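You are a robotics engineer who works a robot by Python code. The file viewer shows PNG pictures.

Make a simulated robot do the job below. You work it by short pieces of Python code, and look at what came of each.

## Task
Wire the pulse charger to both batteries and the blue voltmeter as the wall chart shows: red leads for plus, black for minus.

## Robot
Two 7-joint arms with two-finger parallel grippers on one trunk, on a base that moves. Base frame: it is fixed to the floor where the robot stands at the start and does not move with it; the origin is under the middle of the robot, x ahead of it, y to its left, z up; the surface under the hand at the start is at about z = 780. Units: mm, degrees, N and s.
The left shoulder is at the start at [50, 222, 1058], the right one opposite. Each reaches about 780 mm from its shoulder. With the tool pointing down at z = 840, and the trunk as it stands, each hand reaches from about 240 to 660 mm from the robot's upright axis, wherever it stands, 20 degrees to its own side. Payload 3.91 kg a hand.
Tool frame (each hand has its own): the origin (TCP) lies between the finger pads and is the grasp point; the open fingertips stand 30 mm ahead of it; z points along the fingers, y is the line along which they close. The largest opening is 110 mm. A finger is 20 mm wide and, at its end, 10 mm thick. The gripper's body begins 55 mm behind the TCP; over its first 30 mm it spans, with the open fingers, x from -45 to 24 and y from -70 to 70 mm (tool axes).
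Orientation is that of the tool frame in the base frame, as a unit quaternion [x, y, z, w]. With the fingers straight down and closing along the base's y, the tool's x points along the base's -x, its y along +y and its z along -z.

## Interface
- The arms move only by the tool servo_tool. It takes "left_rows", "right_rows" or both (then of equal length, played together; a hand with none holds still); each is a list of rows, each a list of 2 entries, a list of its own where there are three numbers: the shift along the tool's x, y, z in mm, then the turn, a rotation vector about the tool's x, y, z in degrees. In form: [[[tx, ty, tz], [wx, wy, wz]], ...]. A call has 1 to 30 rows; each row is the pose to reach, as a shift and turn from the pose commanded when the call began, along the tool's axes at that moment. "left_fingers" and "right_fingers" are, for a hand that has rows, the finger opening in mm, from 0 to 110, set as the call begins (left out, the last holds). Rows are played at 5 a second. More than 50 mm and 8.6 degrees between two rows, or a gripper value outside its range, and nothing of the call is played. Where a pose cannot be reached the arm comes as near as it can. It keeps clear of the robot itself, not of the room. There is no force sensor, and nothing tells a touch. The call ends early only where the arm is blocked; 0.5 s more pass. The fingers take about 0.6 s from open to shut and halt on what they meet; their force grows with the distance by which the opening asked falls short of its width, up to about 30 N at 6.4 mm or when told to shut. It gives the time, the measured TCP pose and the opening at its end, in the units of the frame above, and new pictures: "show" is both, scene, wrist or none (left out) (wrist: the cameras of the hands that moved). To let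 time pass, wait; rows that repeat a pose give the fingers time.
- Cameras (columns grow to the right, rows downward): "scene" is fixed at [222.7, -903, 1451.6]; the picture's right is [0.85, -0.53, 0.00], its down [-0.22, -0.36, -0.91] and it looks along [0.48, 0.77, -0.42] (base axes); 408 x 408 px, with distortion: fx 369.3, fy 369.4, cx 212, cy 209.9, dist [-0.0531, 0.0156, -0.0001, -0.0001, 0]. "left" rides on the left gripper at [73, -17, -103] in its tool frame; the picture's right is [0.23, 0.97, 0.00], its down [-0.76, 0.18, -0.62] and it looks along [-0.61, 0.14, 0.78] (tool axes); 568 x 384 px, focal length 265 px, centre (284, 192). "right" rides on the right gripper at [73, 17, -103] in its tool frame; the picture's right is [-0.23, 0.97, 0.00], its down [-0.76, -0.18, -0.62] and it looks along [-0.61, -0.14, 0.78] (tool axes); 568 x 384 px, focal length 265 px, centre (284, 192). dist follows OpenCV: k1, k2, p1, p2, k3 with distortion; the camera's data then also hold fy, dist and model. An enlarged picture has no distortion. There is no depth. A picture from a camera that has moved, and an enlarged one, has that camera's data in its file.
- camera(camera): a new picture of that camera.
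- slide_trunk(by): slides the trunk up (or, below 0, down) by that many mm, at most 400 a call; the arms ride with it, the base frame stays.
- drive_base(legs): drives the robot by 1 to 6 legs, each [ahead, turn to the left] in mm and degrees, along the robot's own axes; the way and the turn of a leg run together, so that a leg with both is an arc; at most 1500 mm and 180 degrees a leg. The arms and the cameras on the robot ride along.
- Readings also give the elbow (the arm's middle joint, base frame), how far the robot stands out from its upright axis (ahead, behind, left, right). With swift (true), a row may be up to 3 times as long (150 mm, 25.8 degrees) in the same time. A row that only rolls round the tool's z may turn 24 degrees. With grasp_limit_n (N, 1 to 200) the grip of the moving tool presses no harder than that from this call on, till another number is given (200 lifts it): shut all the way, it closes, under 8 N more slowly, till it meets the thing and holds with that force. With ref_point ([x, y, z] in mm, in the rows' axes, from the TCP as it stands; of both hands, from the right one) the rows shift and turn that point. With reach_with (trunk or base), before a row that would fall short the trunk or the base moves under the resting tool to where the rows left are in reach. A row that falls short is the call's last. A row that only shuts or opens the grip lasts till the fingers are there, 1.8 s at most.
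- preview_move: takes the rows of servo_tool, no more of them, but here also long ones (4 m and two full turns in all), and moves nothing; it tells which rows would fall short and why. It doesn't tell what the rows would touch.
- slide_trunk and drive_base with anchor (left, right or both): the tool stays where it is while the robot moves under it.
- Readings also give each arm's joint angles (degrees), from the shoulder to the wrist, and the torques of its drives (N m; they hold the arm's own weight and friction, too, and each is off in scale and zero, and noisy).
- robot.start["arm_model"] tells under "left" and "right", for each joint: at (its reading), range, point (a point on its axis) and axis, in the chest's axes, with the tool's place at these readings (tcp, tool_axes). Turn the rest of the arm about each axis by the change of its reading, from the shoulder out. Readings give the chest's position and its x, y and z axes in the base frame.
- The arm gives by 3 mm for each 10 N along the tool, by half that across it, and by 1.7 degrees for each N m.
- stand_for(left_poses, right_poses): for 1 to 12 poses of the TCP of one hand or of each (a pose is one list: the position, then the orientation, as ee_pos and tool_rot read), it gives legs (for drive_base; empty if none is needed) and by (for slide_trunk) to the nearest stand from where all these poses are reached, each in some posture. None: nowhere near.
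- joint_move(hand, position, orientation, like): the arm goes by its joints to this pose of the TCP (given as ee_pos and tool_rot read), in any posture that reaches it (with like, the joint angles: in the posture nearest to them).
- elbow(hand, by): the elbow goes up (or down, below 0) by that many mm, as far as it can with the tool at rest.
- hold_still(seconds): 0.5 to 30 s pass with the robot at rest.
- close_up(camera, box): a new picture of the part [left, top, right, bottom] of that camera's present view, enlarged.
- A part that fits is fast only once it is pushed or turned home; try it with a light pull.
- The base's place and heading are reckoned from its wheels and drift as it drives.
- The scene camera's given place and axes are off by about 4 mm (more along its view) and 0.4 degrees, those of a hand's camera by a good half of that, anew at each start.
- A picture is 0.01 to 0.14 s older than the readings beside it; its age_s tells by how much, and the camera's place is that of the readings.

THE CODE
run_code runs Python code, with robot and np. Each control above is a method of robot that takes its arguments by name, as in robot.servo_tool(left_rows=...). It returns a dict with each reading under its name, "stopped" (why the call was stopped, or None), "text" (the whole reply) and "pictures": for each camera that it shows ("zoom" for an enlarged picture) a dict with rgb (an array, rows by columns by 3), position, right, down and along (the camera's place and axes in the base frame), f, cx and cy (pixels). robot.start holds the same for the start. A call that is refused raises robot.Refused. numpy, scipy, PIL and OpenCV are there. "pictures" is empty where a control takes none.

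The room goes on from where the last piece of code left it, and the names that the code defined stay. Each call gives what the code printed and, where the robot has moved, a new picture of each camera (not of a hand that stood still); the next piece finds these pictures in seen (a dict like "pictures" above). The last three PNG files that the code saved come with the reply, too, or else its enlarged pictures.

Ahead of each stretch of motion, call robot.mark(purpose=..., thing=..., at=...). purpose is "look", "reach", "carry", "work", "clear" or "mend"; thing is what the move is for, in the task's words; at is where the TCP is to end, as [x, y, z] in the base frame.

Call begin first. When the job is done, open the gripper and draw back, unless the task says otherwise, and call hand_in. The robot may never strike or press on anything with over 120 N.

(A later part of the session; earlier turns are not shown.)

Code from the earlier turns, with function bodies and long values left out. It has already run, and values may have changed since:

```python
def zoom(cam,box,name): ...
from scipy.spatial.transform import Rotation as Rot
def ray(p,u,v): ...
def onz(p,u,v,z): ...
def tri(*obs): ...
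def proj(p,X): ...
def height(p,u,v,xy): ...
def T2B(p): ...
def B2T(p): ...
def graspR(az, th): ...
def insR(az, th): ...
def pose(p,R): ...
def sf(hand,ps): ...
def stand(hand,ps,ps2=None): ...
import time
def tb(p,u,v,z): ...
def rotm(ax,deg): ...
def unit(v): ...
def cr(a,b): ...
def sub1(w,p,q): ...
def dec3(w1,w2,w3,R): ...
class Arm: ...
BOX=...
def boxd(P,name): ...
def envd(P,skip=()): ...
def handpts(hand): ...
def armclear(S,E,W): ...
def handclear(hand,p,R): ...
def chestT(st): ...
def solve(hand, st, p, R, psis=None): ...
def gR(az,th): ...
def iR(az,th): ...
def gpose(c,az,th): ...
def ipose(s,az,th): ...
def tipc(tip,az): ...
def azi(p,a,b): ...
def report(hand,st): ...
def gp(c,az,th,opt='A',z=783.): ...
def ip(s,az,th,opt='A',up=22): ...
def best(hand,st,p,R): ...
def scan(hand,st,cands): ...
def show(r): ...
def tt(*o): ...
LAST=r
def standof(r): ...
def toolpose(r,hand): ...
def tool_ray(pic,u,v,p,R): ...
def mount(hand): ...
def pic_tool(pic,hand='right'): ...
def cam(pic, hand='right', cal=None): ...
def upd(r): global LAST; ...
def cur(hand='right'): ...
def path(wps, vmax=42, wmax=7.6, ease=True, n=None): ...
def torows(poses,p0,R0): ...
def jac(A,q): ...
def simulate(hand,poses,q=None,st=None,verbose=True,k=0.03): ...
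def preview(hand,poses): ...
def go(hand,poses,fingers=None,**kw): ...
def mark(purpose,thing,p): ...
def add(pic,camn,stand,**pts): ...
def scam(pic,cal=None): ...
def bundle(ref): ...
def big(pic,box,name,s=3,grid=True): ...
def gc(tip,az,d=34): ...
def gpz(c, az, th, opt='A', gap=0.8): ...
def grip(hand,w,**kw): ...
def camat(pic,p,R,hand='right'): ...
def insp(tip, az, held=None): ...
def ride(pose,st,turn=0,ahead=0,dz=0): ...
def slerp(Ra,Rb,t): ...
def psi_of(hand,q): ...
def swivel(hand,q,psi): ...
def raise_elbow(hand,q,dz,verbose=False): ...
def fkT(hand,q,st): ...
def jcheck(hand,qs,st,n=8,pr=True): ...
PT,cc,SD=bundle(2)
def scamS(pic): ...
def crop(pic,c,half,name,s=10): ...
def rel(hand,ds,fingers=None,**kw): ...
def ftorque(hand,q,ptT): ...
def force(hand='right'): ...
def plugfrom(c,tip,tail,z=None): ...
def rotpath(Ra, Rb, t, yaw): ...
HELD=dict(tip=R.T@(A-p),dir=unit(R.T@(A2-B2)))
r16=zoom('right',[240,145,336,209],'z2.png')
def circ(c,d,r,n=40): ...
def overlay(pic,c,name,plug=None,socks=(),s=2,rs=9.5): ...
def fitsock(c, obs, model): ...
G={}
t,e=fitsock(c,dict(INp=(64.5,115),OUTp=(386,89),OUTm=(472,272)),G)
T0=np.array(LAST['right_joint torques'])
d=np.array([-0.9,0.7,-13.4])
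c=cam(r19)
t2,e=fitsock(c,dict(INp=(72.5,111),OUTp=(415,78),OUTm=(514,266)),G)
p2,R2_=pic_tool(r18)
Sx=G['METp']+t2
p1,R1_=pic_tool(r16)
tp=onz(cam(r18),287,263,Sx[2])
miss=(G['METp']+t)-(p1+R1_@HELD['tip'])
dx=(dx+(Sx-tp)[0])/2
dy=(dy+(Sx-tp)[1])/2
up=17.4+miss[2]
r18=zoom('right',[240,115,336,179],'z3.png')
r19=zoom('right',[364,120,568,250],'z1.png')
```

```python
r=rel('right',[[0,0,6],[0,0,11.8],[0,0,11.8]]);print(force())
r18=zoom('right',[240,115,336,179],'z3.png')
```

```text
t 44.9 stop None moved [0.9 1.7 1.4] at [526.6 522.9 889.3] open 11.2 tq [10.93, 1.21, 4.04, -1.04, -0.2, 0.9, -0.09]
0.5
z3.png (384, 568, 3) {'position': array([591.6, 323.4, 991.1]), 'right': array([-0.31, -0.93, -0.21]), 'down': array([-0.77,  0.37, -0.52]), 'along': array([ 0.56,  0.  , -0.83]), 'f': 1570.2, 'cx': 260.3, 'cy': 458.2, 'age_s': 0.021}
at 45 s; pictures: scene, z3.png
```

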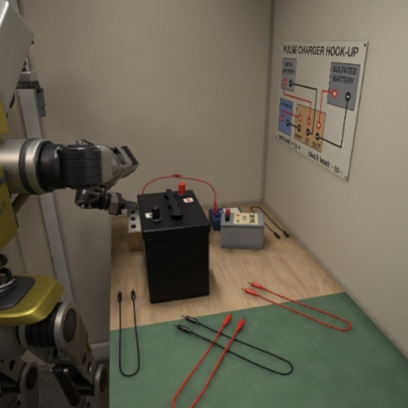

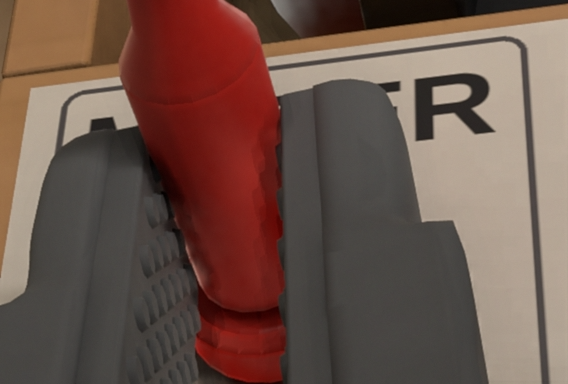

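```python
for k in G: G[k]=G[k]+[0.7,0.4,-1.2]
BOX['arch1']=([548,500,880],[845,545,1040],0)
def azth(R):
    # az of tool x's vertical plane and angle theta as in gR (tool y taken as level)
    y=R[:,1];az=np.degrees(np.arctan2(y[1],y[0]))+90;h=np.array([np.cos(np.radians(az)),np.sin(np.radians(az)),0])
    return az,np.degrees(np.arctan2(-R[2,2],R[:,2]@h))
def plan(head,tail,vias,yaws=None,n=60,hand='right',q=None,st=None,seed=0,after=(),skip0=2,thr=(60,120),cap=35,tipclear=False,extra=None):
    # head, tail: lists of fixed poses; vias: list of (lo,hi) boxes
    rng=np.random.default_rng(seed);a0,t0_=azth(head[-1][1]);a1,t1_=azth(tail[0][1]);dy=(a1-a0+180)%360-180
    yaws=yaws or [dy,dy-360*np.sign(dy)];res=[]
    for i in range(n):
        yaw=yaws[i%len(yaws)];m=len(vias);fr=np.sort(np.clip((np.arange(m)+1)/(m+1)+rng.uniform(-.22,.22,m),0,1));wps=list(head)
        for j,(lo,hi) in enumerate(vias):
            th=t0_+(t1_-t0_)*fr[j];k=rng.uniform(0,1)**1.5;th=th*(1-k)+rng.uniform(*thr)*k
            wps.append((rng.uniform(lo,hi),gR(a0+yaw*fr[j],th)))
        wps+=list(tail)
        if max(np.degrees(Rot.from_matrix(a[1]@b[1].T).magnitude()) for a,b in zip(wps,wps[1:]))>150: continue
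        PP=path(wps);o=simulate(hand,PP+list(after),q=q,st=st,verbose=0);N=len(PP)
        ac=min(x[3] for x in o[skip0:]);hc=min([x[4] for x in o[skip0:N-2]]+[99]);lim=min(x[5] for x in o);err=max(max(x[1],x[2]) for x in o)
        tp=np.array([p+R@(HELD['tip'] if tipclear else np.array([0,0,30])) for p,R in PP[skip0+1:N-3]]);tc=envd(tp).min() if len(tp) else 99
        sc=min(ac,cap)+min(hc,cap)+min(tc,cap)+3*min(lim,6)-N*1.5-err*30+(extra(PP,o) if extra else 0)
        res.append((sc,PP,wps,dict(N=N,yaw=round(yaw),arm=round(ac),hand=round(hc),tip=round(tc),lim=round(lim),err=round(err,1),psi=round(psi_of(hand,o[-1][0])),q=o[-1][0].round().tolist())))
    res.sort(key=lambda x:-x[0])
    for x in res[:3]: print(round(x[0]),x[3])
    print([(w[0].round().tolist(),np.round(azth(w[1])).tolist()) for w in res[0][2]])
    return res[0][1]
print(azth(gR(121,46)),azth(cur()[1]))
tip,az=PT['RB2'][:2],131.6
g=gpz(gc(tip,az),az-15,46,'A',gap=1.3);pre=(g[0]+[8,-16,60],g[1])
for d in(-8,-15,-20): print([(int(x[1]),round(x[2][3]),round(x[4])) for x in solve('right',standof(LAST),*gpz(gc(tip,az),az+d,46,'A',gap=1.3),psis=[-45,-75])])
p0,R0_=cur();t0=time.time()
PP=plan([(p0,R0_),(p0+[-42,-4,12],R0_)],[pre],[([470,400,1000],[540,480,1100]),([600,150,1100],[760,330,1170]),([800,30,980],[860,150,1080])],after=[g],n=80,thr=(45,100))
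print(time.time()-t0)
```

```text
(np.float64(121.0), np.float64(46.0)) (np.float64(5.031726555111163), np.float64(18.85701766973357))
[]
[(-45, 18, 62), (-75, 18, 62), (-75, 18, 62), (-45, 18, 62)]
[(-45, 31, 86), (-75, 31, 87), (-75, 31, 87)]
68 {'N': 25, 'yaw': 112, 'arm': 50, 'hand': 51, 'tip': 34, 'lim': 1, 'err': np.float64(0.0), 'psi': -115, 'q': [168.0, 120.0, -145.0, 19.0, -82.0, 93.0, -126.0]}
67 {'N': 25, 'yaw': 112, 'arm': 51, 'hand': 48, 'tip': 34, 'lim': 0, 'err': np.float64(0.0), 'psi': -114, 'q': [168.0, 120.0, -147.0, 19.0, -80.0, 93.0, -126.0]}
65 {'N': 28, 'yaw': 112, 'arm': 50, 'hand': 68, 'tip': 38, 'lim': 1, 'err': np.float64(0.0), 'psi': -114, 'q': [168.0, 120.0, -146.0, 19.0, -81.0, 93.0, -126.0]}
[([527.0, 523.0, 889.0], [5.0, 19.0]), ([485.0, 519.0, 901.0], [5.0, 19.0]), ([500.0, 434.0, 1059.0], [36.0, 27.0]), ([709.0, 298.0, 1163.0], [41.0, 31.0]), ([843.0, 98.0, 1063.0], [83.0, 42.0]), ([865.0, 38.0, 870.0], [117.0, 46.0])]
19.904695987701416
at 45 s; pictures: none, as the robot has not moved
```

```python
st=standof(LAST)
for z in(1200,1150):
  s_=(st[0],st[1],st[2],z)
  for th in(46,52):
    t='%d th%d grasp '%(z,th)
    for d in(-5,-15):
        s=solve('right',s_,*gpz(gc(tip,az),az+d,th,'A',gap=1.3),psis=[-60]);t+=str((round(s[0][2][3]),round(s[0][4])) if s else '-')
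    for a in(-45,-30,-15,0,60,80,100,120):
        s=solve('right',s_,*ip(PT['DRVp'],a,th,'A',19),psis=[-45,-75]);t+=' | %d:'%a+(str(sorted({(int(x[1]),round(x[4])) for x in s}))+'h%d'%s[0][5] if s else '-')
    print(t)
```

```text
1200 th46 grasp -(19, 64) | -45:[(-75, -18), (-45, -18)]h-26 | -30:[(-75, 5), (-45, 5)]h2 | -15:[(-75, 13)]h15 | 0:[(-75, -1)]h11 | 60:[(-75, 38), (-45, 38)]h19 | 80:[(-75, 72), (-45, 80)]h51 | 100:[(-75, 88), (-45, 110)]h63 | 120:[(-75, 62), (-45, 78)]h63
1200 th52 grasp (21, 60)(37, 89) | -45:[(-75, -37), (-45, -37)]h-37 | -30:[(-75, -8), (-45, -8)]h-8 | -15:[(-75, 0)]h14 | 0:[(-75, -17)]h5 | 60:[(-75, 21), (-45, 21)]h17 | 80:[(-75, 58), (-45, 70)]h50 | 100:[(-75, 76), (-45, 101)]h58 | 120:[(-75, 52), (-45, 64)]h53
1150 th46 grasp (24, 54)(40, 77) | -45:[(-75, -18), (-45, -18)]h-26 | -30:[(-75, 5)]h2 | -15:[(-75, 4), (-45, 33)]h15 | 0:[(-75, -8), (-45, 17)]h11 | 60:[(-75, 38), (-45, 38)]h19 | 80:[(-75, 66), (-45, 79)]h51 | 100:[(-75, 68), (-45, 84)]h63 | 120:[(-75, 40)]h63
1150 th52 grasp (40, 76)(49, 87) | -45:[(-75, -37), (-45, -37)]h-37 | -30:[(-75, -8), (-45, -8)]h-8 | -15:[(-75, -10)]h14 | 0:[(-75, -24), (-45, 7)]h5 | 60:[(-75, 21), (-45, 21)]h17 | 80:[(-75, 53), (-45, 67)]h50 | 100:[(-75, 64), (-45, 81)]h58 | 120:[(-75, 33), (-45, 47)]h53
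at 45 s; pictures: none, as the robot has not moved
```

```python
g=gpz(gc(tip,az),az-13,50,'A',gap=1.3);pre=(g[0]+[8,-14,60],g[1])
PP=plan([(p0,R0_),(p0+[-42,-4,12],R0_)],[pre],[([470,400,1000],[540,480,1100]),([580,100,1100],[760,330,1170]),([780,0,950],[860,150,1080])],yaws=[113.6],after=[g],n=80,thr=(45,100),seed=1)
o=simulate('right',PP+[g],verbose=2);print(preview('right',PP+[g]))
```

```text
74 {'N': 27, 'yaw': 114, 'arm': 64, 'hand': 50, 'tip': 36, 'lim': 3, 'err': np.float64(0.0), 'psi': -111, 'q': [161.0, 121.0, -144.0, 29.0, -81.0, 90.0, -121.0]}
73 {'N': 24, 'yaw': 114, 'arm': 65, 'hand': 41, 'tip': 34, 'lim': 2, 'err': np.float64(0.0), 'psi': -109, 'q': [160.0, 121.0, -145.0, 29.0, -79.0, 90.0, -121.0]}
71 {'N': 28, 'yaw': 114, 'arm': 64, 'hand': 56, 'tip': 35, 'lim': 3, 'err': np.float64(0.0), 'psi': -111, 'q': [161.0, 121.0, -144.0, 29.0, -81.0, 90.0, -121.0]}
[([527.0, 523.0, 889.0], [5.0, 19.0]), ([485.0, 519.0, 901.0], [5.0, 19.0]), ([496.0, 469.0, 1091.0], [45.0, 39.0]), ([712.0, 291.0, 1163.0], [61.0, 67.0]), ([811.0, 75.0, 973.0], [105.0, 54.0]), ([864.0, 42.0, 871.0], [119.0, 50.0])]
0 [498. 521. 895.] [  77.    3. -124.   62. -134.  108.  140.] err 0 0 arm 69 hand 27 lim 7 [ 475.  329. 1124.]
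2 [485. 511. 935.] [  86.    9. -123.   82. -132.  108.  140.] err 0 0 arm 93 hand 70 lim 7 [ 509.  327. 1170.]
4 [ 488.  498. 1006.] [ 100.   20. -121.  103. -131.  104.  133.] err 0 0 arm 125 hand 70 lim 11 [ 560.  301. 1239.]
6 [ 493.  479. 1072.] [ 111.   33. -117.  118. -127.   96.  121.] err 0 0 arm 134 hand 89 lim 19 [ 607.  249. 1288.]
8 [ 508.  454. 1107.] [ 118.   45. -114.  125. -120.   90.  108.] err 0 0 arm 134 hand 109 lim 19 [ 645.  193. 1300.]
10 [ 565.  411. 1133.] [ 125.   63. -112.  128. -111.   87.   87.] err 0 0 arm 129 hand 118 lim 16 [ 684.  106. 1281.]
12 [ 641.  357. 1153.] [ 130.   82. -108.  124. -102.   89.   59.] err 0 0 arm 122 hand 116 lim 20 [ 697.   22. 1235.]
14 [ 703.  302. 1162.] [ 133.   93. -104.  116.  -94.   97.   36.] err 0 0 arm 118 hand 121 lim 18 [ 692.  -21. 1201.]
16 [ 736.  247. 1150.] [133. 105. -99. 115. -92.  99.  14.] err 0 0 arm 116 hand 114 lim 16 [ 673.  -67. 1158.]
18 [ 760.  184. 1107.] [130. 121. -96. 113. -90.  96. -12.] err 0 0 arm 120 hand 107 lim 19 [ 632. -118. 1112.]
20 [ 782.  124. 1046.] [128. 132. -98. 105. -86.  93. -40.] err 0 0 arm 121 hand 62 lim 15 [ 590. -150. 1085.]
22 [806.  80. 983.] [ 127.  135. -104.   90.  -82.   91.  -68.] err 0 0 arm 121 hand 50 lim 12 [ 579. -156. 1078.]
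24 [838.  54. 921.] [ 131.  129. -114.   68.  -78.   92.  -92.] err 0 0 arm 113 hand 88 lim 18 [ 605. -133. 1081.]
26 [864.  42. 871.] [ 145.  119. -132.   40.  -76.   94. -114.] err 0 0 arm 96 hand 102 lim 15 [ 643.  -82. 1084.]
27 [856.  56. 811.] [ 161.  121. -144.   29.  -81.   90. -121.] err 0 0 arm 64 hand 42 lim 3 [ 645.  -49. 1059.]
every row is in reach
at 45 s; pictures: scene
```

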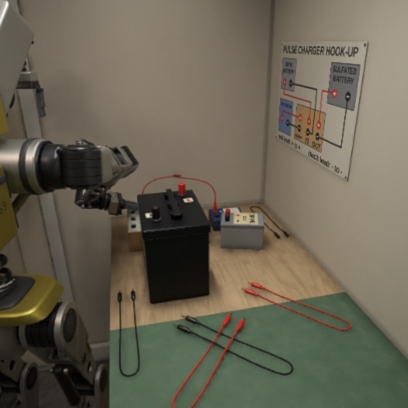

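```python
mark('clear','red lead',p0+[-42,-4,12])
r=grip('right',30)
mark('reach','red lead',g[0])
r=go('right',PP)
r20=zoom('right',[215,70,365,190],'z1.png');s20=zoom('scene',[125,150,255,260],'z2.png');l20=zoom('left',[0,0,160,130],'z3.png')
```

```text
open 30.4 [527.16 522.46 890.  ] None
t 51.4 stop None at [864.1  40.5 870.4] err [-0.2 -1.6 -0.3] 0.5 open 30.4 q [149.3, 120.7, -128.5, 39.3, -82.3, 96.7, -113.9] elb [ 641.  -77. 1074.] chest z 1199.6
z1.png (384, 568, 3) {'position': array([ 850. , -250. ,  995.2]), 'right': array([ 0.99, -0.01, -0.15]), 'down': array([-0.01, -1.  , -0.02]), 'along': array([-0.15,  0.02, -0.99]), 'f': 849.3, 'cx': 264.8, 'cy': 390.4, 'age_s': 0.048}
z2.png (408, 408, 3) {'position': array([ 222.7, -903. , 1451.6]), 'right': array([ 0.85, -0.53,  0.  ]), 'down': array([-0.22, -0.36, -0.91]), 'along': array([ 0.48,  0.77, -0.42]), 'f': 1154.8, 'cx': 273.1, 'cy': 219.3, 'age_s': 0.033}
z3.png (384, 568, 3) {'position': array([ 322.1,  297.6, 1385.5]), 'right': array([-0.93,  0.36, -0.  ]), 'down': array([0.28, 0.73, 0.62]), 'along': array([ 0.23,  0.58, -0.78]), 'f': 783.9, 'cx': 838.9, 'cy': 567.1, 'age_s': 0.028}
at 51 s; pictures: scene, right, z1.png, z2.png, z3.png
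```

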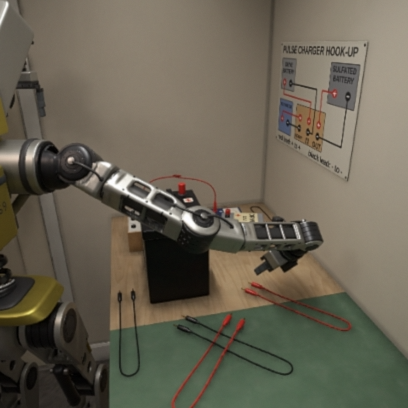

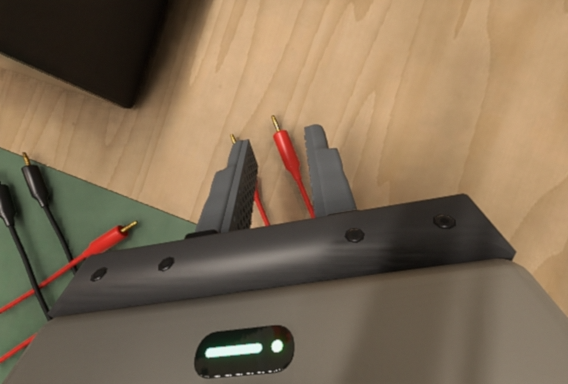

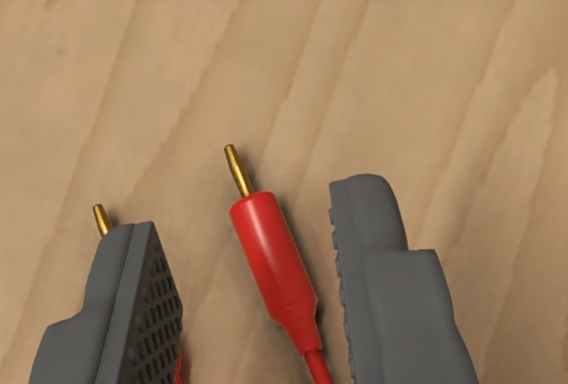

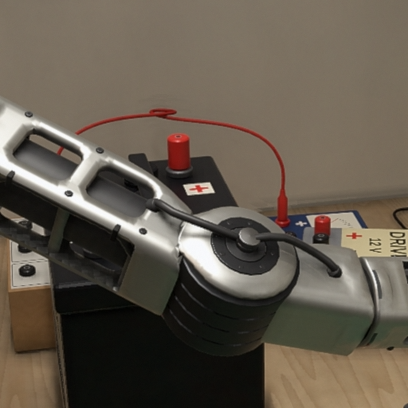

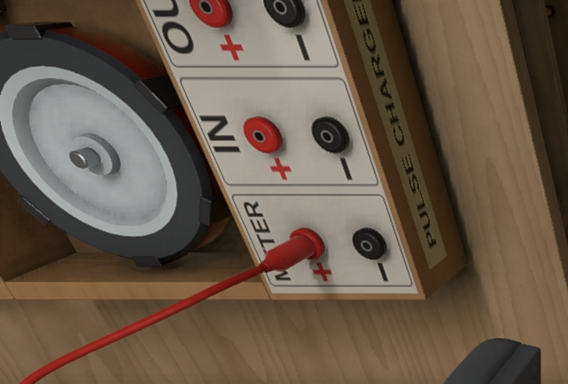

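```python
ZP=787.0
tip,az,L=plugfrom(cam(r20),(229,146),(312,351));print(tip,az,L)
g=gpz(gc(tip,az,34),az-13,50,'A',gap=1.3);print(g[0])
PP=path([cur(),(g[0]+[1,-2,22],g[1]),g],vmax=22)
o=simulate('right',PP,verbose=2);print(preview('right',PP))
mark('reach','red lead',g[0])
r=go('right',PP)
r21=zoom('right',[228,90,358,186],'z1.png')
```

```text
[827.85  90.65] 130.56109918785955 56.426515810186686
[855.34  54.51 810.71]
0 [861.  45. 859.] [ 150.  122. -129.   40.  -82.   95. -114.] err 0 0 arm 86 hand 90 lim 18 [ 639.  -78. 1068.]
2 [856.  54. 820.] [ 157.  124. -136.   36.  -85.   92. -117.] err 0 0 arm 70 hand 51 lim 11 [ 637.  -63. 1053.]
3 [855.  55. 811.] [ 159.  124. -137.   33.  -86.   91. -119.] err 0 0 arm 63 hand 42 lim 10 [ 639.  -55. 1050.]
every row is in reach
t 52.7 stop None at [856.4  56.2 811.7] err [1.1 1.7 1. ] 0.6 open 30.4 q [158.6, 123.4, -138.5, 33.4, -84.3, 90.1, -118.3] elb [ 640.  -59. 1052.] chest z 1199.6
z1.png (384, 568, 3) {'position': array([ 843.9, -233.8,  937.3]), 'right': array([ 0.99, -0.04, -0.14]), 'down': array([-0.04, -1.  , -0.01]), 'along': array([-0.14,  0.01, -0.99]), 'f': 1061.6, 'cx': 248.0, 'cy': 408.0, 'age_s': 0.034}
at 53 s; pictures: scene, right, z1.png
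```

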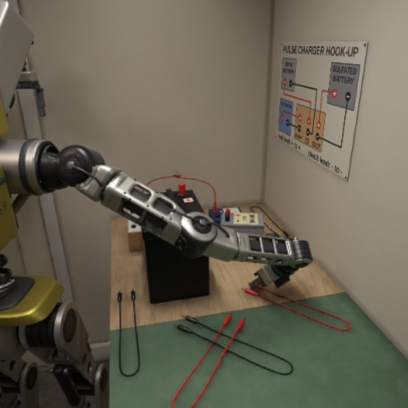

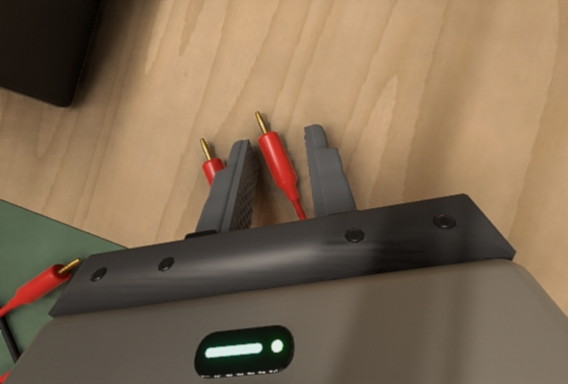

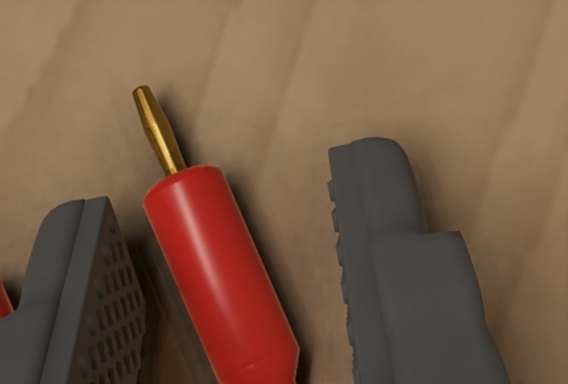

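```python
r=grip('right',0)
r22=zoom('right',[228,90,358,186],'z1.png');s22=zoom('scene',[228,255,296,323],'z2.png')
```

```text
open 11.3 [856.29  56.08 811.9 ] None
z1.png (384, 568, 3) {'position': array([ 843.7, -234. ,  937.4]), 'right': array([ 0.99, -0.03, -0.14]), 'down': array([-0.04, -1.  , -0.01]), 'along': array([-0.14,  0.01, -0.99]), 'f': 1061.6, 'cx': 248.0, 'cy': 408.0, 'age_s': 0.035}
z2.png (408, 408, 3) {'position': array([ 222.7, -903. , 1451.6]), 'right': array([ 0.85, -0.53,  0.  ]), 'down': array([-0.22, -0.36, -0.91]), 'along': array([ 0.48,  0.77, -0.42]), 'f': 2187.5, 'cx': -94.1, 'cy': -267.2, 'age_s': 0.053}
at 53 s; pictures: scene, right, z1.png, z2.png
```

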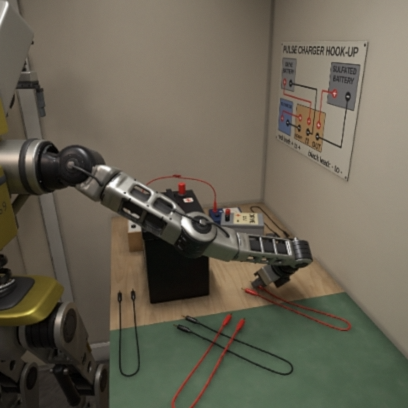

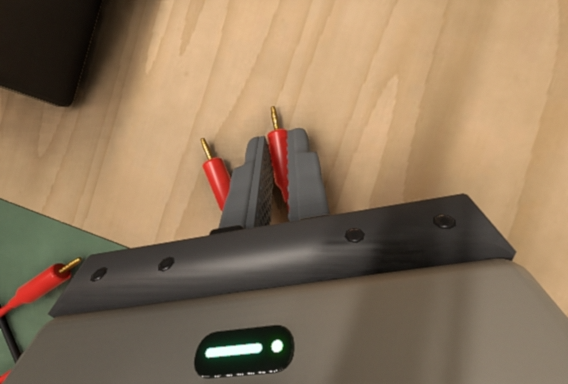

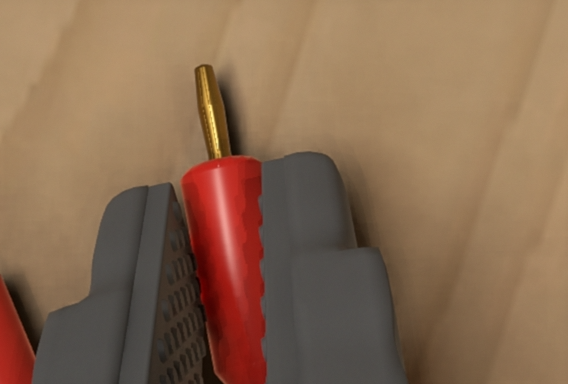

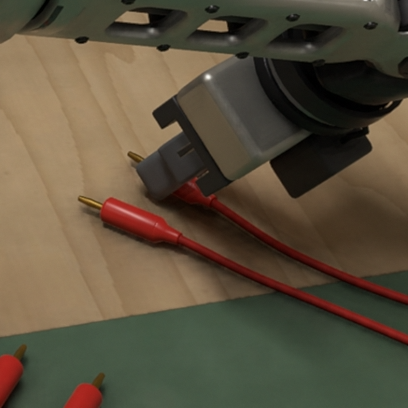

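```python
p,R=pic_tool(r22);A=onz(cam(r22),204,67,ZP);A2,e=tri((cam(r22),204,67),(scamS(s22),128,153.5));print(R.T@(A-p),R.T@(A2-p),e)
hx=R[:,2].copy();hx[2]=0;dd=R.T@unit(hx);dd[1]=0
HELD=dict(tip=R.T@((A+A2)/2-p),dir=unit(dd));print(HELD)
BOX['arch1']=([548,510,880],[845,620,1040],0)
BOX['dposts']=([820,320,880],[857,386,904],0)
azI=100
fin=insp(PT['DRVp']+[0,0,-15],azI);pre2=insp(PT['DRVp']+[0,0,8],azI)
p0,R0_=cur()
PP=plan([(p0,R0_),(p0+[0,0,45],R0_)],[(pre2[0]+[0,-6,35],pre2[1]),pre2],[([810,40,900],[900,140,1000]),([820,150,970],[920,300,1050])],after=[fin],n=70,tipclear=True)
o=simulate('right',PP+[fin],verbose=2);print(preview('right',PP+[fin]))
```

```text
[18.31 -0.09 46.89] [18.94  0.06 45.43] [0.11 0.11]
{'tip': array([18.63, -0.02, 46.16]), 'dir': array([0.77, 0.  , 0.64])}
75 {'N': 32, 'yaw': -198, 'arm': 90, 'hand': 73, 'tip': 45, 'lim': 15, 'err': np.float64(0.0), 'psi': -63, 'q': [83.0, 84.0, -115.0, 64.0, -14.0, 42.0, 90.0]}
75 {'N': 32, 'yaw': -198, 'arm': 90, 'hand': 84, 'tip': 51, 'lim': 15, 'err': np.float64(0.0), 'psi': -63, 'q': [81.0, 84.0, -113.0, 64.0, -15.0, 42.0, 91.0]}
75 {'N': 32, 'yaw': -198, 'arm': 90, 'hand': 43, 'tip': 51, 'lim': 15, 'err': np.float64(0.0), 'psi': -64, 'q': [79.0, 84.0, -110.0, 64.0, -16.0, 42.0, 91.0]}
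[([856.0, 56.0, 812.0], [118.0, 50.0]), ([856.0, 56.0, 857.0], [118.0, 50.0]), ([861.0, 123.0, 953.0], [17.0, 96.0]), ([855.0, 176.0, 1001.0], [-21.0, 118.0]), ([850.0, 346.0, 990.0], [-80.0, 140.0]), ([850.0, 352.0, 955.0], [-80.0, 140.0])]
0 [856.  56. 841.] [ 151.  124. -132.   43.  -83.   92. -112.] err 0 0 arm 81 hand 72 lim 15 [ 633.  -77. 1059.]
2 [856.  57. 876.] [ 140.  126. -123.   57.  -82.   89.  -93.] err 0 0 arm 99 hand 99 lim 21 [ 620. -108. 1069.]
4 [857.  62. 895.] [ 133.  127. -119.   68.  -84.   85.  -72.] err 0 0 arm 109 hand 92 lim 20 [ 613. -125. 1080.]
6 [858.  69. 909.] [ 128.  126. -117.   75.  -87.   82.  -51.] err 0 0 arm 110 hand 90 lim 21 [ 614. -133. 1094.]
8 [859.  79. 919.] [ 123.  123. -117.   79.  -90.   80.  -31.] err 0 0 arm 107 hand 75 lim 24 [ 621. -132. 1110.]
10 [860.  90. 927.] [ 120.  119. -117.   81.  -93.   81.  -12.] err 0 0 arm 106 hand 74 lim 28 [ 634. -124. 1127.]
12 [861. 103. 935.] [ 117.  114. -117.   81.  -93.   83.    6.] err 0 0 arm 108 hand 80 lim 30 [ 650. -108. 1145.]
14 [861. 115. 946.] [ 114.  107. -117.   78.  -92.   87.   22.] err 0 0 arm 114 hand 90 lim 28 [ 666.  -86. 1162.]
16 [861. 128. 961.] [ 112.  102. -116.   72.  -87.   92.   34.] err 0 0 arm 120 hand 108 lim 23 [ 679.  -62. 1176.]
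18 [859. 144. 982.] [ 111.   97. -114.   64.  -78.   97.   43.] err 0 0 arm 117 hand 108 lim 18 [ 687.  -41. 1185.]
20 [856. 163. 998.] [ 109.   93. -114.   56.  -68.   99.   53.] err 0 0 arm 115 hand 108 lim 16 [ 693.  -22. 1193.]
22 [ 854.  188. 1001.] [ 106.   91. -114.   52.  -58.   96.   63.] err 0 0 arm 113 hand 114 lim 19 [ 695.  -11. 1196.]
24 [ 853.  231. 1001.] [ 103.   90. -113.   54.  -48.   87.   75.] err 0 0 arm 112 hand 113 lim 28 [ 696.   -9. 1196.]
26 [851. 280. 998.] [ 100.   89. -113.   58.  -41.   74.   87.] err 0 0 arm 111 hand 105 lim 34 [ 696.   -5. 1196.]
28 [850. 324. 994.] [  96.   89. -113.   64.  -35.   59.   98.] err 0 0 arm 110 hand 98 lim 34 [ 697.   -3. 1195.]
30 [850. 350. 977.] [  92.   88. -113.   68.  -29.   45.  103.] err 0 0 arm 109 hand 80 lim 34 [ 697.   -1. 1193.]
32 [850. 352. 932.] [  83.   84. -115.   64.  -14.   42.   90.] err 0 0 arm 90 hand 34 lim 32 [ 700.   21. 1185.]
right hand would fall short: row 26, 27, 28, 29, 30 (row 26: joint 3, 7 at its end (1 is at the shoulder); short by 11.0 mm and 77.0 degrees; another posture of the arm reaches the last pose; with reach_with the robot looks for a place from which the rows are in reach)
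at 53 s; pictures: scene
```

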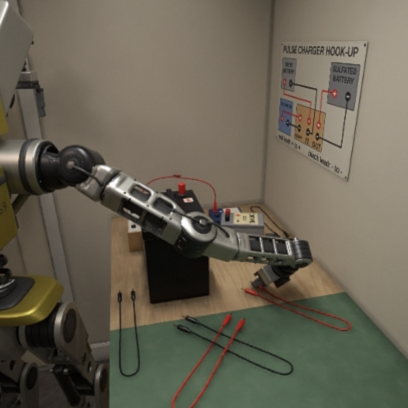

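```python
def torows(poses,p0,R0):
    out=[];prev=np.zeros(3)
    for p,R in poses:
        v=np.degrees(Rot.from_matrix(R0.T@R).as_rotvec());n=np.linalg.norm(v)
        if n>1:
            w=v*(n-360)/n
            if np.linalg.norm(w-prev)<np.linalg.norm(v-prev): v=w
        prev=v;out.append([[float(x) for x in R0.T@(p-p0)],[float(x) for x in v]])
    return out
print(preview('right',PP+[fin]))
PPa=PP
# the other way round, for comparison
for azI2 in(85,70):
    fin_=insp(PT['DRVp']+[0,0,-15],azI2);pre_=insp(PT['DRVp']+[0,0,8],azI2)
    _=plan([(p0,R0_),(p0+[0,0,45],R0_)],[(pre_[0]+[0,-6,35],pre_[1]),pre_],[([810,40,900],[900,140,1000]),([820,150,970],[920,300,1050])],yaws=[azI2+180-118],after=[fin_],n=30,tipclear=True,thr=(70,150))
```

```text
every row is in reach
-1755 {'N': 31, 'yaw': 147, 'arm': 1, 'hand': 65, 'tip': 41, 'lim': 0, 'err': np.float64(59.3), 'psi': -127, 'q': [170.0, 124.0, -147.0, 77.0, -91.0, 55.0, -172.0]}
-1858 {'N': 28, 'yaw': 147, 'arm': 1, 'hand': 64, 'tip': 37, 'lim': 0, 'err': np.float64(62.9), 'psi': -127, 'q': [170.0, 124.0, -147.0, 77.0, -91.0, 55.0, -172.0]}
-1913 {'N': 29, 'yaw': 147, 'arm': 1, 'hand': 61, 'tip': 56, 'lim': 0, 'err': np.float64(64.7), 'psi': -127, 'q': [170.0, 124.0, -147.0, 77.0, -91.0, 55.0, -172.0]}
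[([856.0, 56.0, 812.0], [118.0, 50.0]), ([856.0, 56.0, 857.0], [118.0, 50.0]), ([863.0, 110.0, 914.0], [160.0, 81.0]), ([910.0, 201.0, 989.0], [247.0, 129.0]), ([844.0, 346.0, 990.0], [265.0, 140.0]), ([844.0, 352.0, 955.0], [265.0, 140.0])]
36 {'N': 32, 'yaw': 132, 'arm': 46, 'hand': 35, 'tip': 54, 'lim': 0, 'err': np.float64(0.7), 'psi': -68, 'q': [83.0, 92.0, -111.0, 90.0, -100.0, 11.0, -168.0]}
34 {'N': 28, 'yaw': 132, 'arm': 46, 'hand': 38, 'tip': 55, 'lim': 0, 'err': np.float64(1.0), 'psi': -69, 'q': [86.0, 92.0, -115.0, 90.0, -100.0, 11.0, -168.0]}
28 {'N': 27, 'yaw': 132, 'arm': 46, 'hand': 30, 'tip': 50, 'lim': 0, 'err': np.float64(1.0), 'psi': -68, 'q': [83.0, 92.0, -111.0, 90.0, -100.0, 11.0, -168.0]}
[([856.0, 56.0, 812.0], [118.0, 50.0]), ([856.0, 56.0, 857.0], [118.0, 50.0]), ([838.0, 58.0, 988.0], [184.0, 106.0]), ([916.0, 289.0, 1030.0], [206.0, 120.0]), ([838.0, 347.0, 990.0], [250.0, 140.0]), ([838.0, 353.0, 955.0], [250.0, 140.0])]
at 53 s; pictures: scene
```

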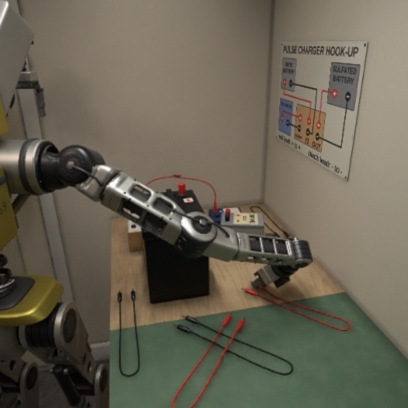

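```python
mark('carry','red lead',fin[0])
r=go('right',PPa)
r23=zoom('right',[228,70,324,134],'z1.png');s23=zoom('scene',[195,178,263,246],'z2.png')
```

```text
t 57.0 stop None at [862.6 121.4 951.1] err [ 1.3 -0.4 -1.2] 0.2 open 11.2 q [130.4, 106.9, -126.8, 75.7, -98.1, 94.6, 29.3] elb [ 669.  -69. 1146.] chest z 1199.7
t 60.7 stop None at [848.6 353.  954.3] err [-1.6  0.8 -0.4] 0.5 open 11.2 q [103.3, 85.4, -131.4, 66.4, -18.6, 41.8, 95.3] elb [ 699.   11. 1197.] chest z 1197.4
z1.png (384, 568, 3) {'position': array([880.8, -65.5, 964. ]), 'right': array([-0.94,  0.3 ,  0.17]), 'down': array([ 0.17, -0.03,  0.98]), 'along': array([ 0.3 ,  0.95, -0.03]), 'f': 1570.2, 'cx': 331.3, 'cy': 724.5, 'age_s': 0.051}
z2.png (408, 408, 3) {'position': array([ 222.7, -903. , 1451.6]), 'right': array([ 0.85, -0.53,  0.  ]), 'down': array([-0.22, -0.36, -0.91]), 'along': array([ 0.48,  0.77, -0.42]), 'f': 2212.3, 'cx': 101.9, 'cy': 191.3, 'age_s': 0.036}
at 61 s; pictures: scene, right, z1.png, z2.png
```

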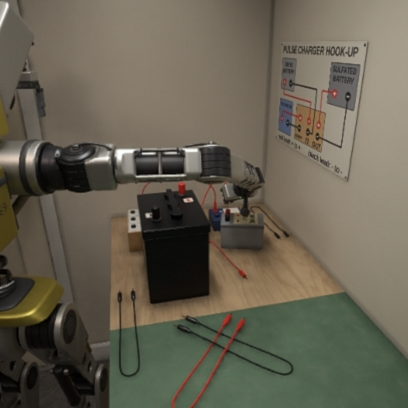

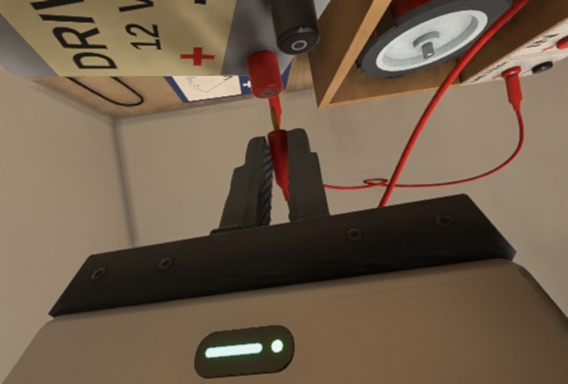

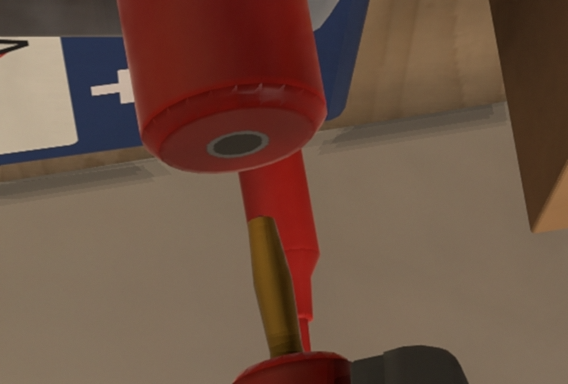

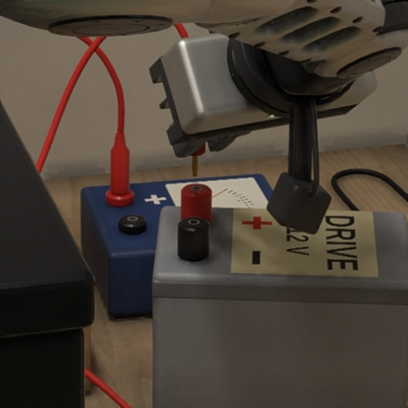

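```python
crop(s23,(196,178),24,'z1.png',12)
p,R=pic_tool(r23);c=cam(r23);tipW=p+R@HELD['tip'];print(tipW,proj(c,tipW),onz(c,238,145,PT['DRVp'][2]),PT['DRVp'])
o_,d_=ray(c,238,145)
for D in(18,19): 
    dist=D*1570.2/187;print(D,dist)
print('dist to PT',(PT['DRVp']-c['position'])@c['along'])
```

```text
[845.52 376.91 911.58] [265.89 219.68] [846.86 379.05 902.91] [846.1  375.54 902.91]
18 151.14224598930483
19 159.53903743315507
dist to PT 153.94551457020134
at 61 s; pictures: z1.png
```

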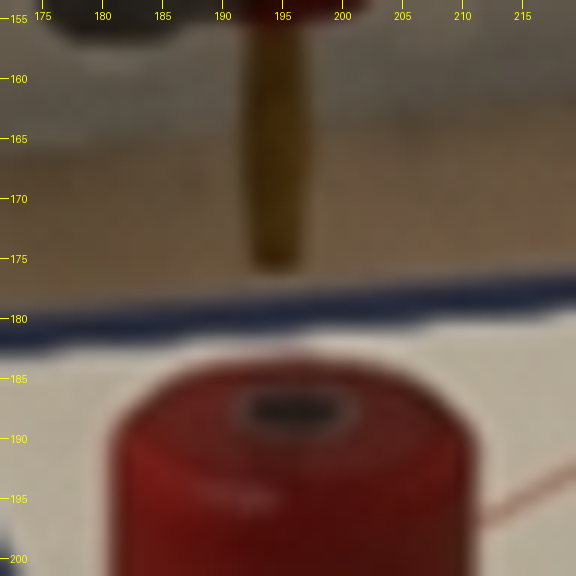

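```python
a,e1=tri((c,260,219),(scamS(s23),194.5,175.5));b,e2=tri((c,238,145),(scamS(s23),196.0,187.7))
print(a,e1,b,e2,b-a,R.T@(a-p),(b-c['position'])@c['along'])
overlay(r23,c,'z1.png',(a,R@HELD['dir']),[b],rs=9.25)
```

```text
[845.99 378.44 910.8 ] [0.08 0.08] [846.85 377.7  903.18] [0.26 0.26] [ 0.86 -0.75 -7.62] [18.33 -0.74 47.76] 156.0668166741651
at 61 s; pictures: z1.png
```

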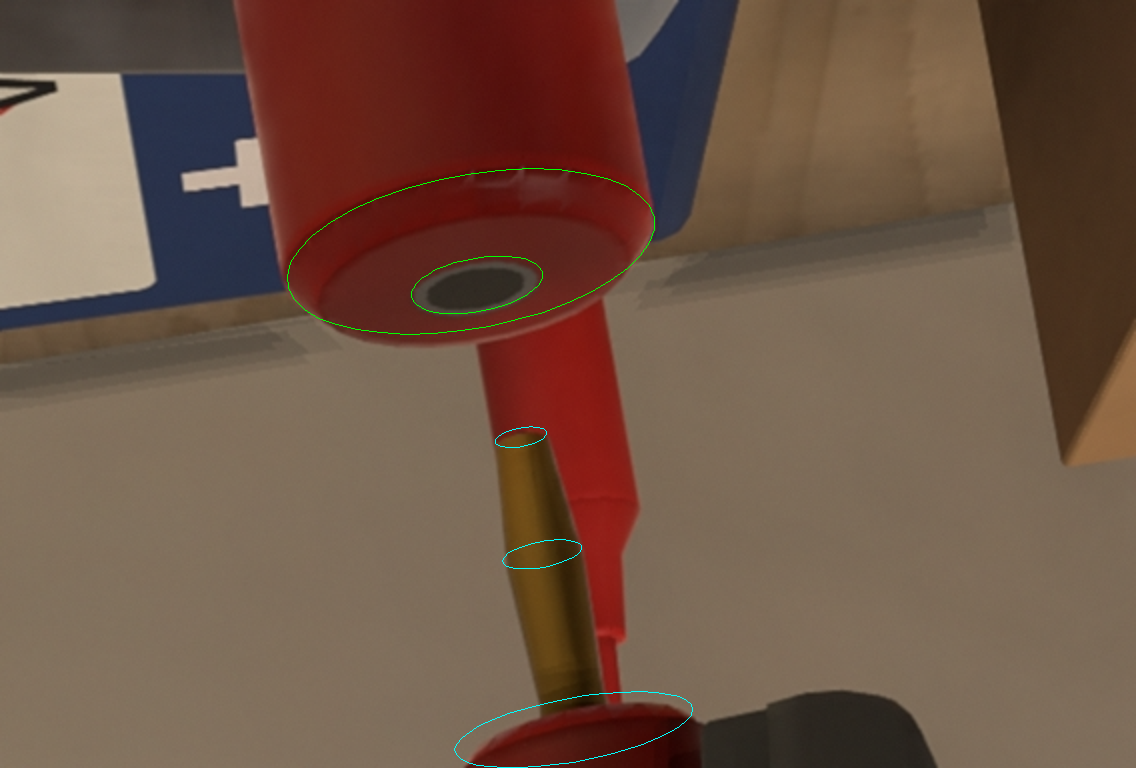

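```python
def enter(d,thing,depth=3.5):
    global T0
    T0=np.array(LAST['right_joint torques']);mark('work',thing,cur()[0]+np.array(d)+[0,0,-16])
    r=rel('right',[[d[0],d[1],d[2]*0.4],[d[0],d[1],d[2]+0.5],[d[0],d[1],d[2]-depth]]);print('F',force());return r
r=enter([0.9,-0.3,-7.8],'red lead')
r24=zoom('right',[228,70,324,134],'z1.png');s24=zoom('scene',[195,178,263,246],'z2.png')
```

```text
t 62.1 stop None moved [  2.2  -1.6 -11.2] at [850.8 351.5 943.1] open 11.2 tq [4.77, -3.75, 6.45, -1.32, 0.4, -0.02, 0.03]
F -0.1
z1.png (384, 568, 3) {'position': array([881.3, -66.5, 953.3]), 'right': array([-0.94,  0.3 ,  0.17]), 'down': array([ 0.17, -0.03,  0.98]), 'along': array([ 0.3 ,  0.95, -0.03]), 'f': 1570.2, 'cx': 331.3, 'cy': 724.5, 'age_s': 0.05}
z2.png (408, 408, 3) {'position': array([ 222.7, -903. , 1451.6]), 'right': array([ 0.85, -0.53,  0.  ]), 'down': array([-0.22, -0.36, -0.91]), 'along': array([ 0.48,  0.77, -0.42]), 'f': 2212.3, 'cx': 101.9, 'cy': 191.3, 'age_s': 0.035}
at 62 s; pictures: scene, right, z1.png, z2.png
```

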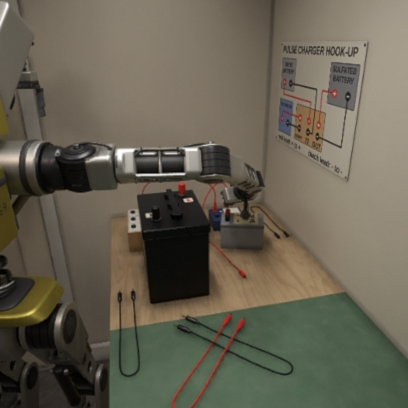

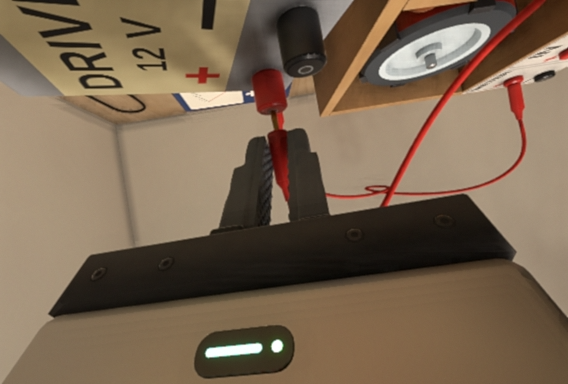

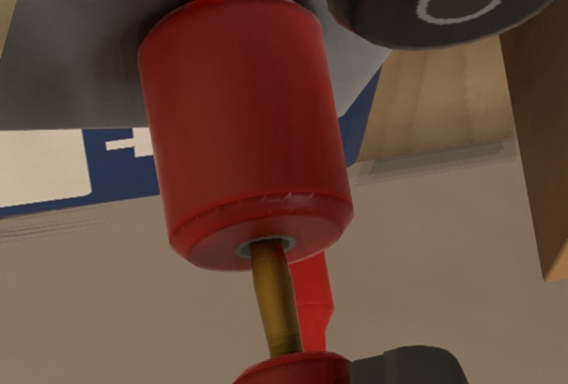

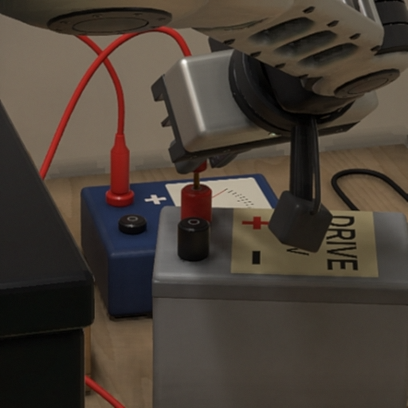

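```python
def press(n=22):
    global OVER
    z0=cur()[0][2];r=rel('right',[[0,0,-n/3],[0,0,-2*n/3],[0,0,-n],[0,0,-n]]);OVER=n-(z0-cur()[0][2]);print('F',force(),'over',OVER);return r
r=press()
r24=zoom('right',[228,80,324,144],'z1.png');s24=zoom('scene',[195,178,263,246],'z2.png')
```

```text
t 63.2 stop None moved [ -0.1   0.3 -12.5] at [850.7 351.7 930.6] open 11.2 tq [0.35, -2.9, -0.17, -0.53, -0.73, -0.24, 0.04]
F 13.1 over 9.5
z1.png (384, 568, 3) {'position': array([880.7, -66.7, 937.1]), 'right': array([-0.94,  0.3 ,  0.18]), 'down': array([ 0.17, -0.05,  0.98]), 'along': array([ 0.3 ,  0.95, -0.01]), 'f': 1570.2, 'cx': 331.3, 'cy': 665.3, 'age_s': 0.051}
z2.png (408, 408, 3) {'position': array([ 222.7, -903. , 1451.6]), 'right': array([ 0.85, -0.53,  0.  ]), 'down': array([-0.22, -0.36, -0.91]), 'along': array([ 0.48,  0.77, -0.42]), 'f': 2212.3, 'cx': 101.9, 'cy': 191.3, 'age_s': 0.036}
at 63 s; pictures: scene, right, z1.png, z2.png
```

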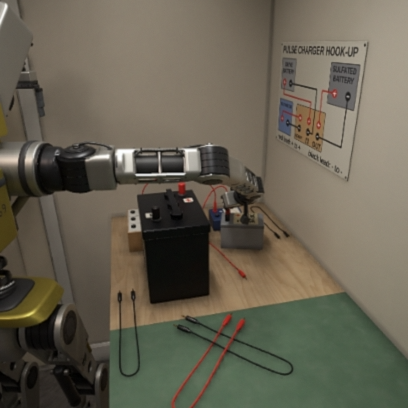

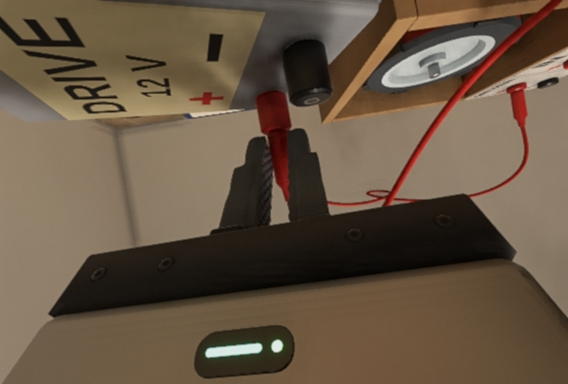

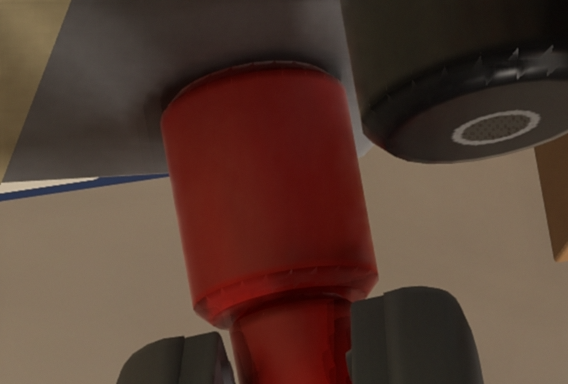

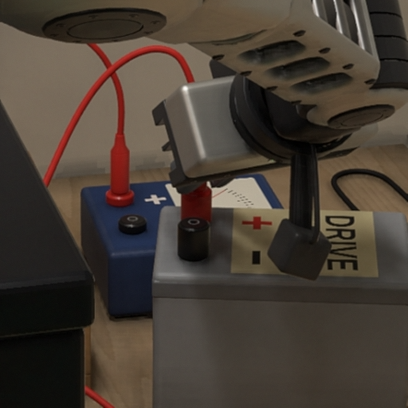

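```python
def pull(extra=3.5):
    n=OVER+extra;r=rel('right',[[0,0,n/2],[0,0,n],[0,0,n]]);print('F',force());return r
r=pull()
r24=zoom('right',[228,80,324,144],'z1.png');s25=zoom('scene',[200,228,268,296],'z2.png')
```

```text
t 64.0 stop None moved [-1.3  0.8  1.4] at [849.4 352.5 932. ] open 11.2 tq [7.02, -2.97, 9.12, -0.96, 0.9, 0.42, 0.08]
F -5.8
z1.png (384, 568, 3) {'position': array([881. , -66.2, 942.9]), 'right': array([-0.94,  0.3 ,  0.17]), 'down': array([ 0.17, -0.02,  0.98]), 'along': array([ 0.3 ,  0.95, -0.04]), 'f': 1570.2, 'cx': 331.3, 'cy': 665.3, 'age_s': 0.036}
z2.png (408, 408, 3) {'position': array([ 222.7, -903. , 1451.6]), 'right': array([ 0.85, -0.53,  0.  ]), 'down': array([-0.22, -0.36, -0.91]), 'along': array([ 0.48,  0.77, -0.42]), 'f': 2206.7, 'cx': 72.0, 'cy': -108.5, 'age_s': 0.054}
at 64 s; pictures: scene, left, z1.png, z2.png
```

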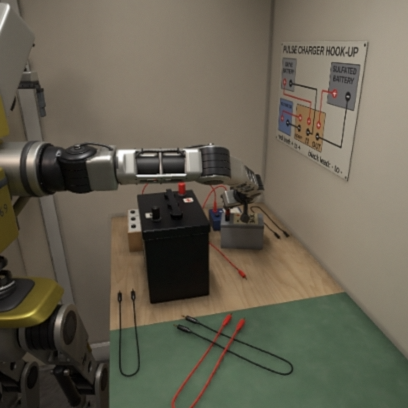

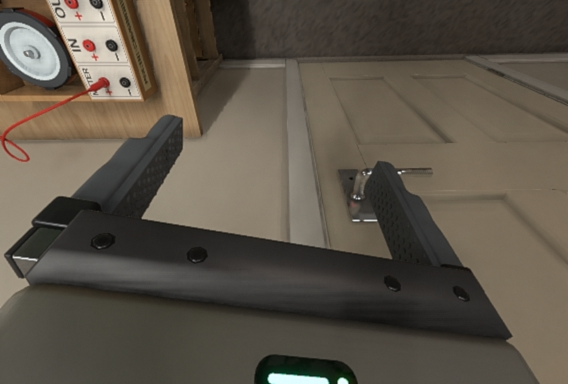

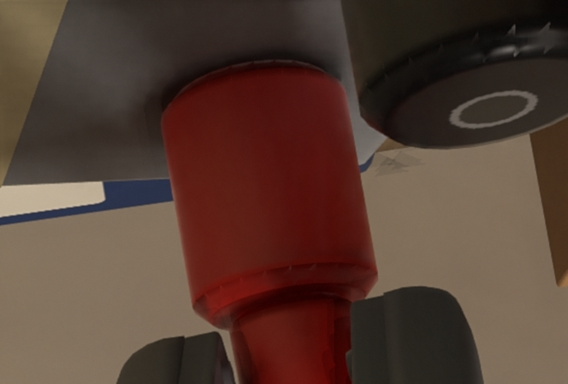

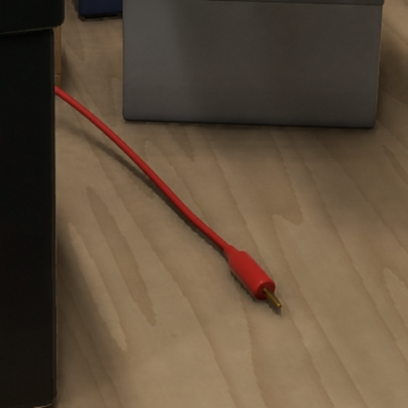

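```python
ZP=786.4
tip,az,L=plugfrom(scamS(s25),(279,307),(229,250));print(tip,az,L)
st=standof(LAST)
for th,opt in[(50,'A'),(55,'A'),(60,'A'),(70,'A'),(65,'B'),(75,'B')]:
    t='%d%s'%(th,opt)
    for d in(0,15,30):
        s=solve('right',st,*gpz(gc(tip,az),az+d,th,opt),psis=[-30,-45,-60,-75,-90])
        t+=' | '+(str((int(s[0][1]),round(s[0][3]),round(s[0][4]),round(s[0][5]),s[0][2].round().astype(int).tolist())) if s else '-')
    print(t)
```

```text
[830.31 107.21] -80.9335359620419 56.876308827516844
50A | (-45, 15, 17, 24, [80, 67, -132, 65, 91, -78, -24]) | (-45, 8, -1, 8, [87, 70, -139, 76, 80, -74, -25]) | (-45, 2, -19, -12, [93, 73, -145, 86, 68, -70, -27])
55A | (-45, 10, 23, 34, [85, 71, -137, 69, 92, -74, -24]) | (-45, 3, 8, 12, [92, 73, -144, 78, 82, -70, -27]) | (-60, 40, -12, -3, [57, 82, -98, 87, 61, -75, -35])
60A | (-60, 37, 25, 35, [61, 78, -100, 72, 81, -78, -26]) | (-60, 40, 11, 15, [60, 81, -100, 80, 73, -75, -32]) | (-30, 1, -1, 2, [-65, 112, 3, 87, 82, -51, -31])
70A | (-60, 46, 34, 38, [52, 85, -90, 77, 84, -69, -28]) | (-60, 49, 25, 22, [44, 87, -83, 82, 78, -66, -37]) | (-30, 11, 20, 14, [-55, 109, -7, 87, 91, -43, -42])
65B | (-60, 19, 30, 23, [58, 82, -97, 75, 83, -74, 153]) | (-60, 26, 18, 27, [55, 84, -95, 81, 75, -71, 146]) | (-30, 6, 10, 19, [-60, 111, -2, 87, 86, -47, 144])
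75B | (-60, 23, 37, 39, [30, 87, -69, 78, 86, -65, 149]) | (-60, 33, 31, 34, [0, 88, -38, 82, 81, -62, 139]) | (-30, 16, 30, 32, [-50, 108, -12, 86, 97, -39, 130])
at 64 s; pictures: none, as the robot has not moved
```

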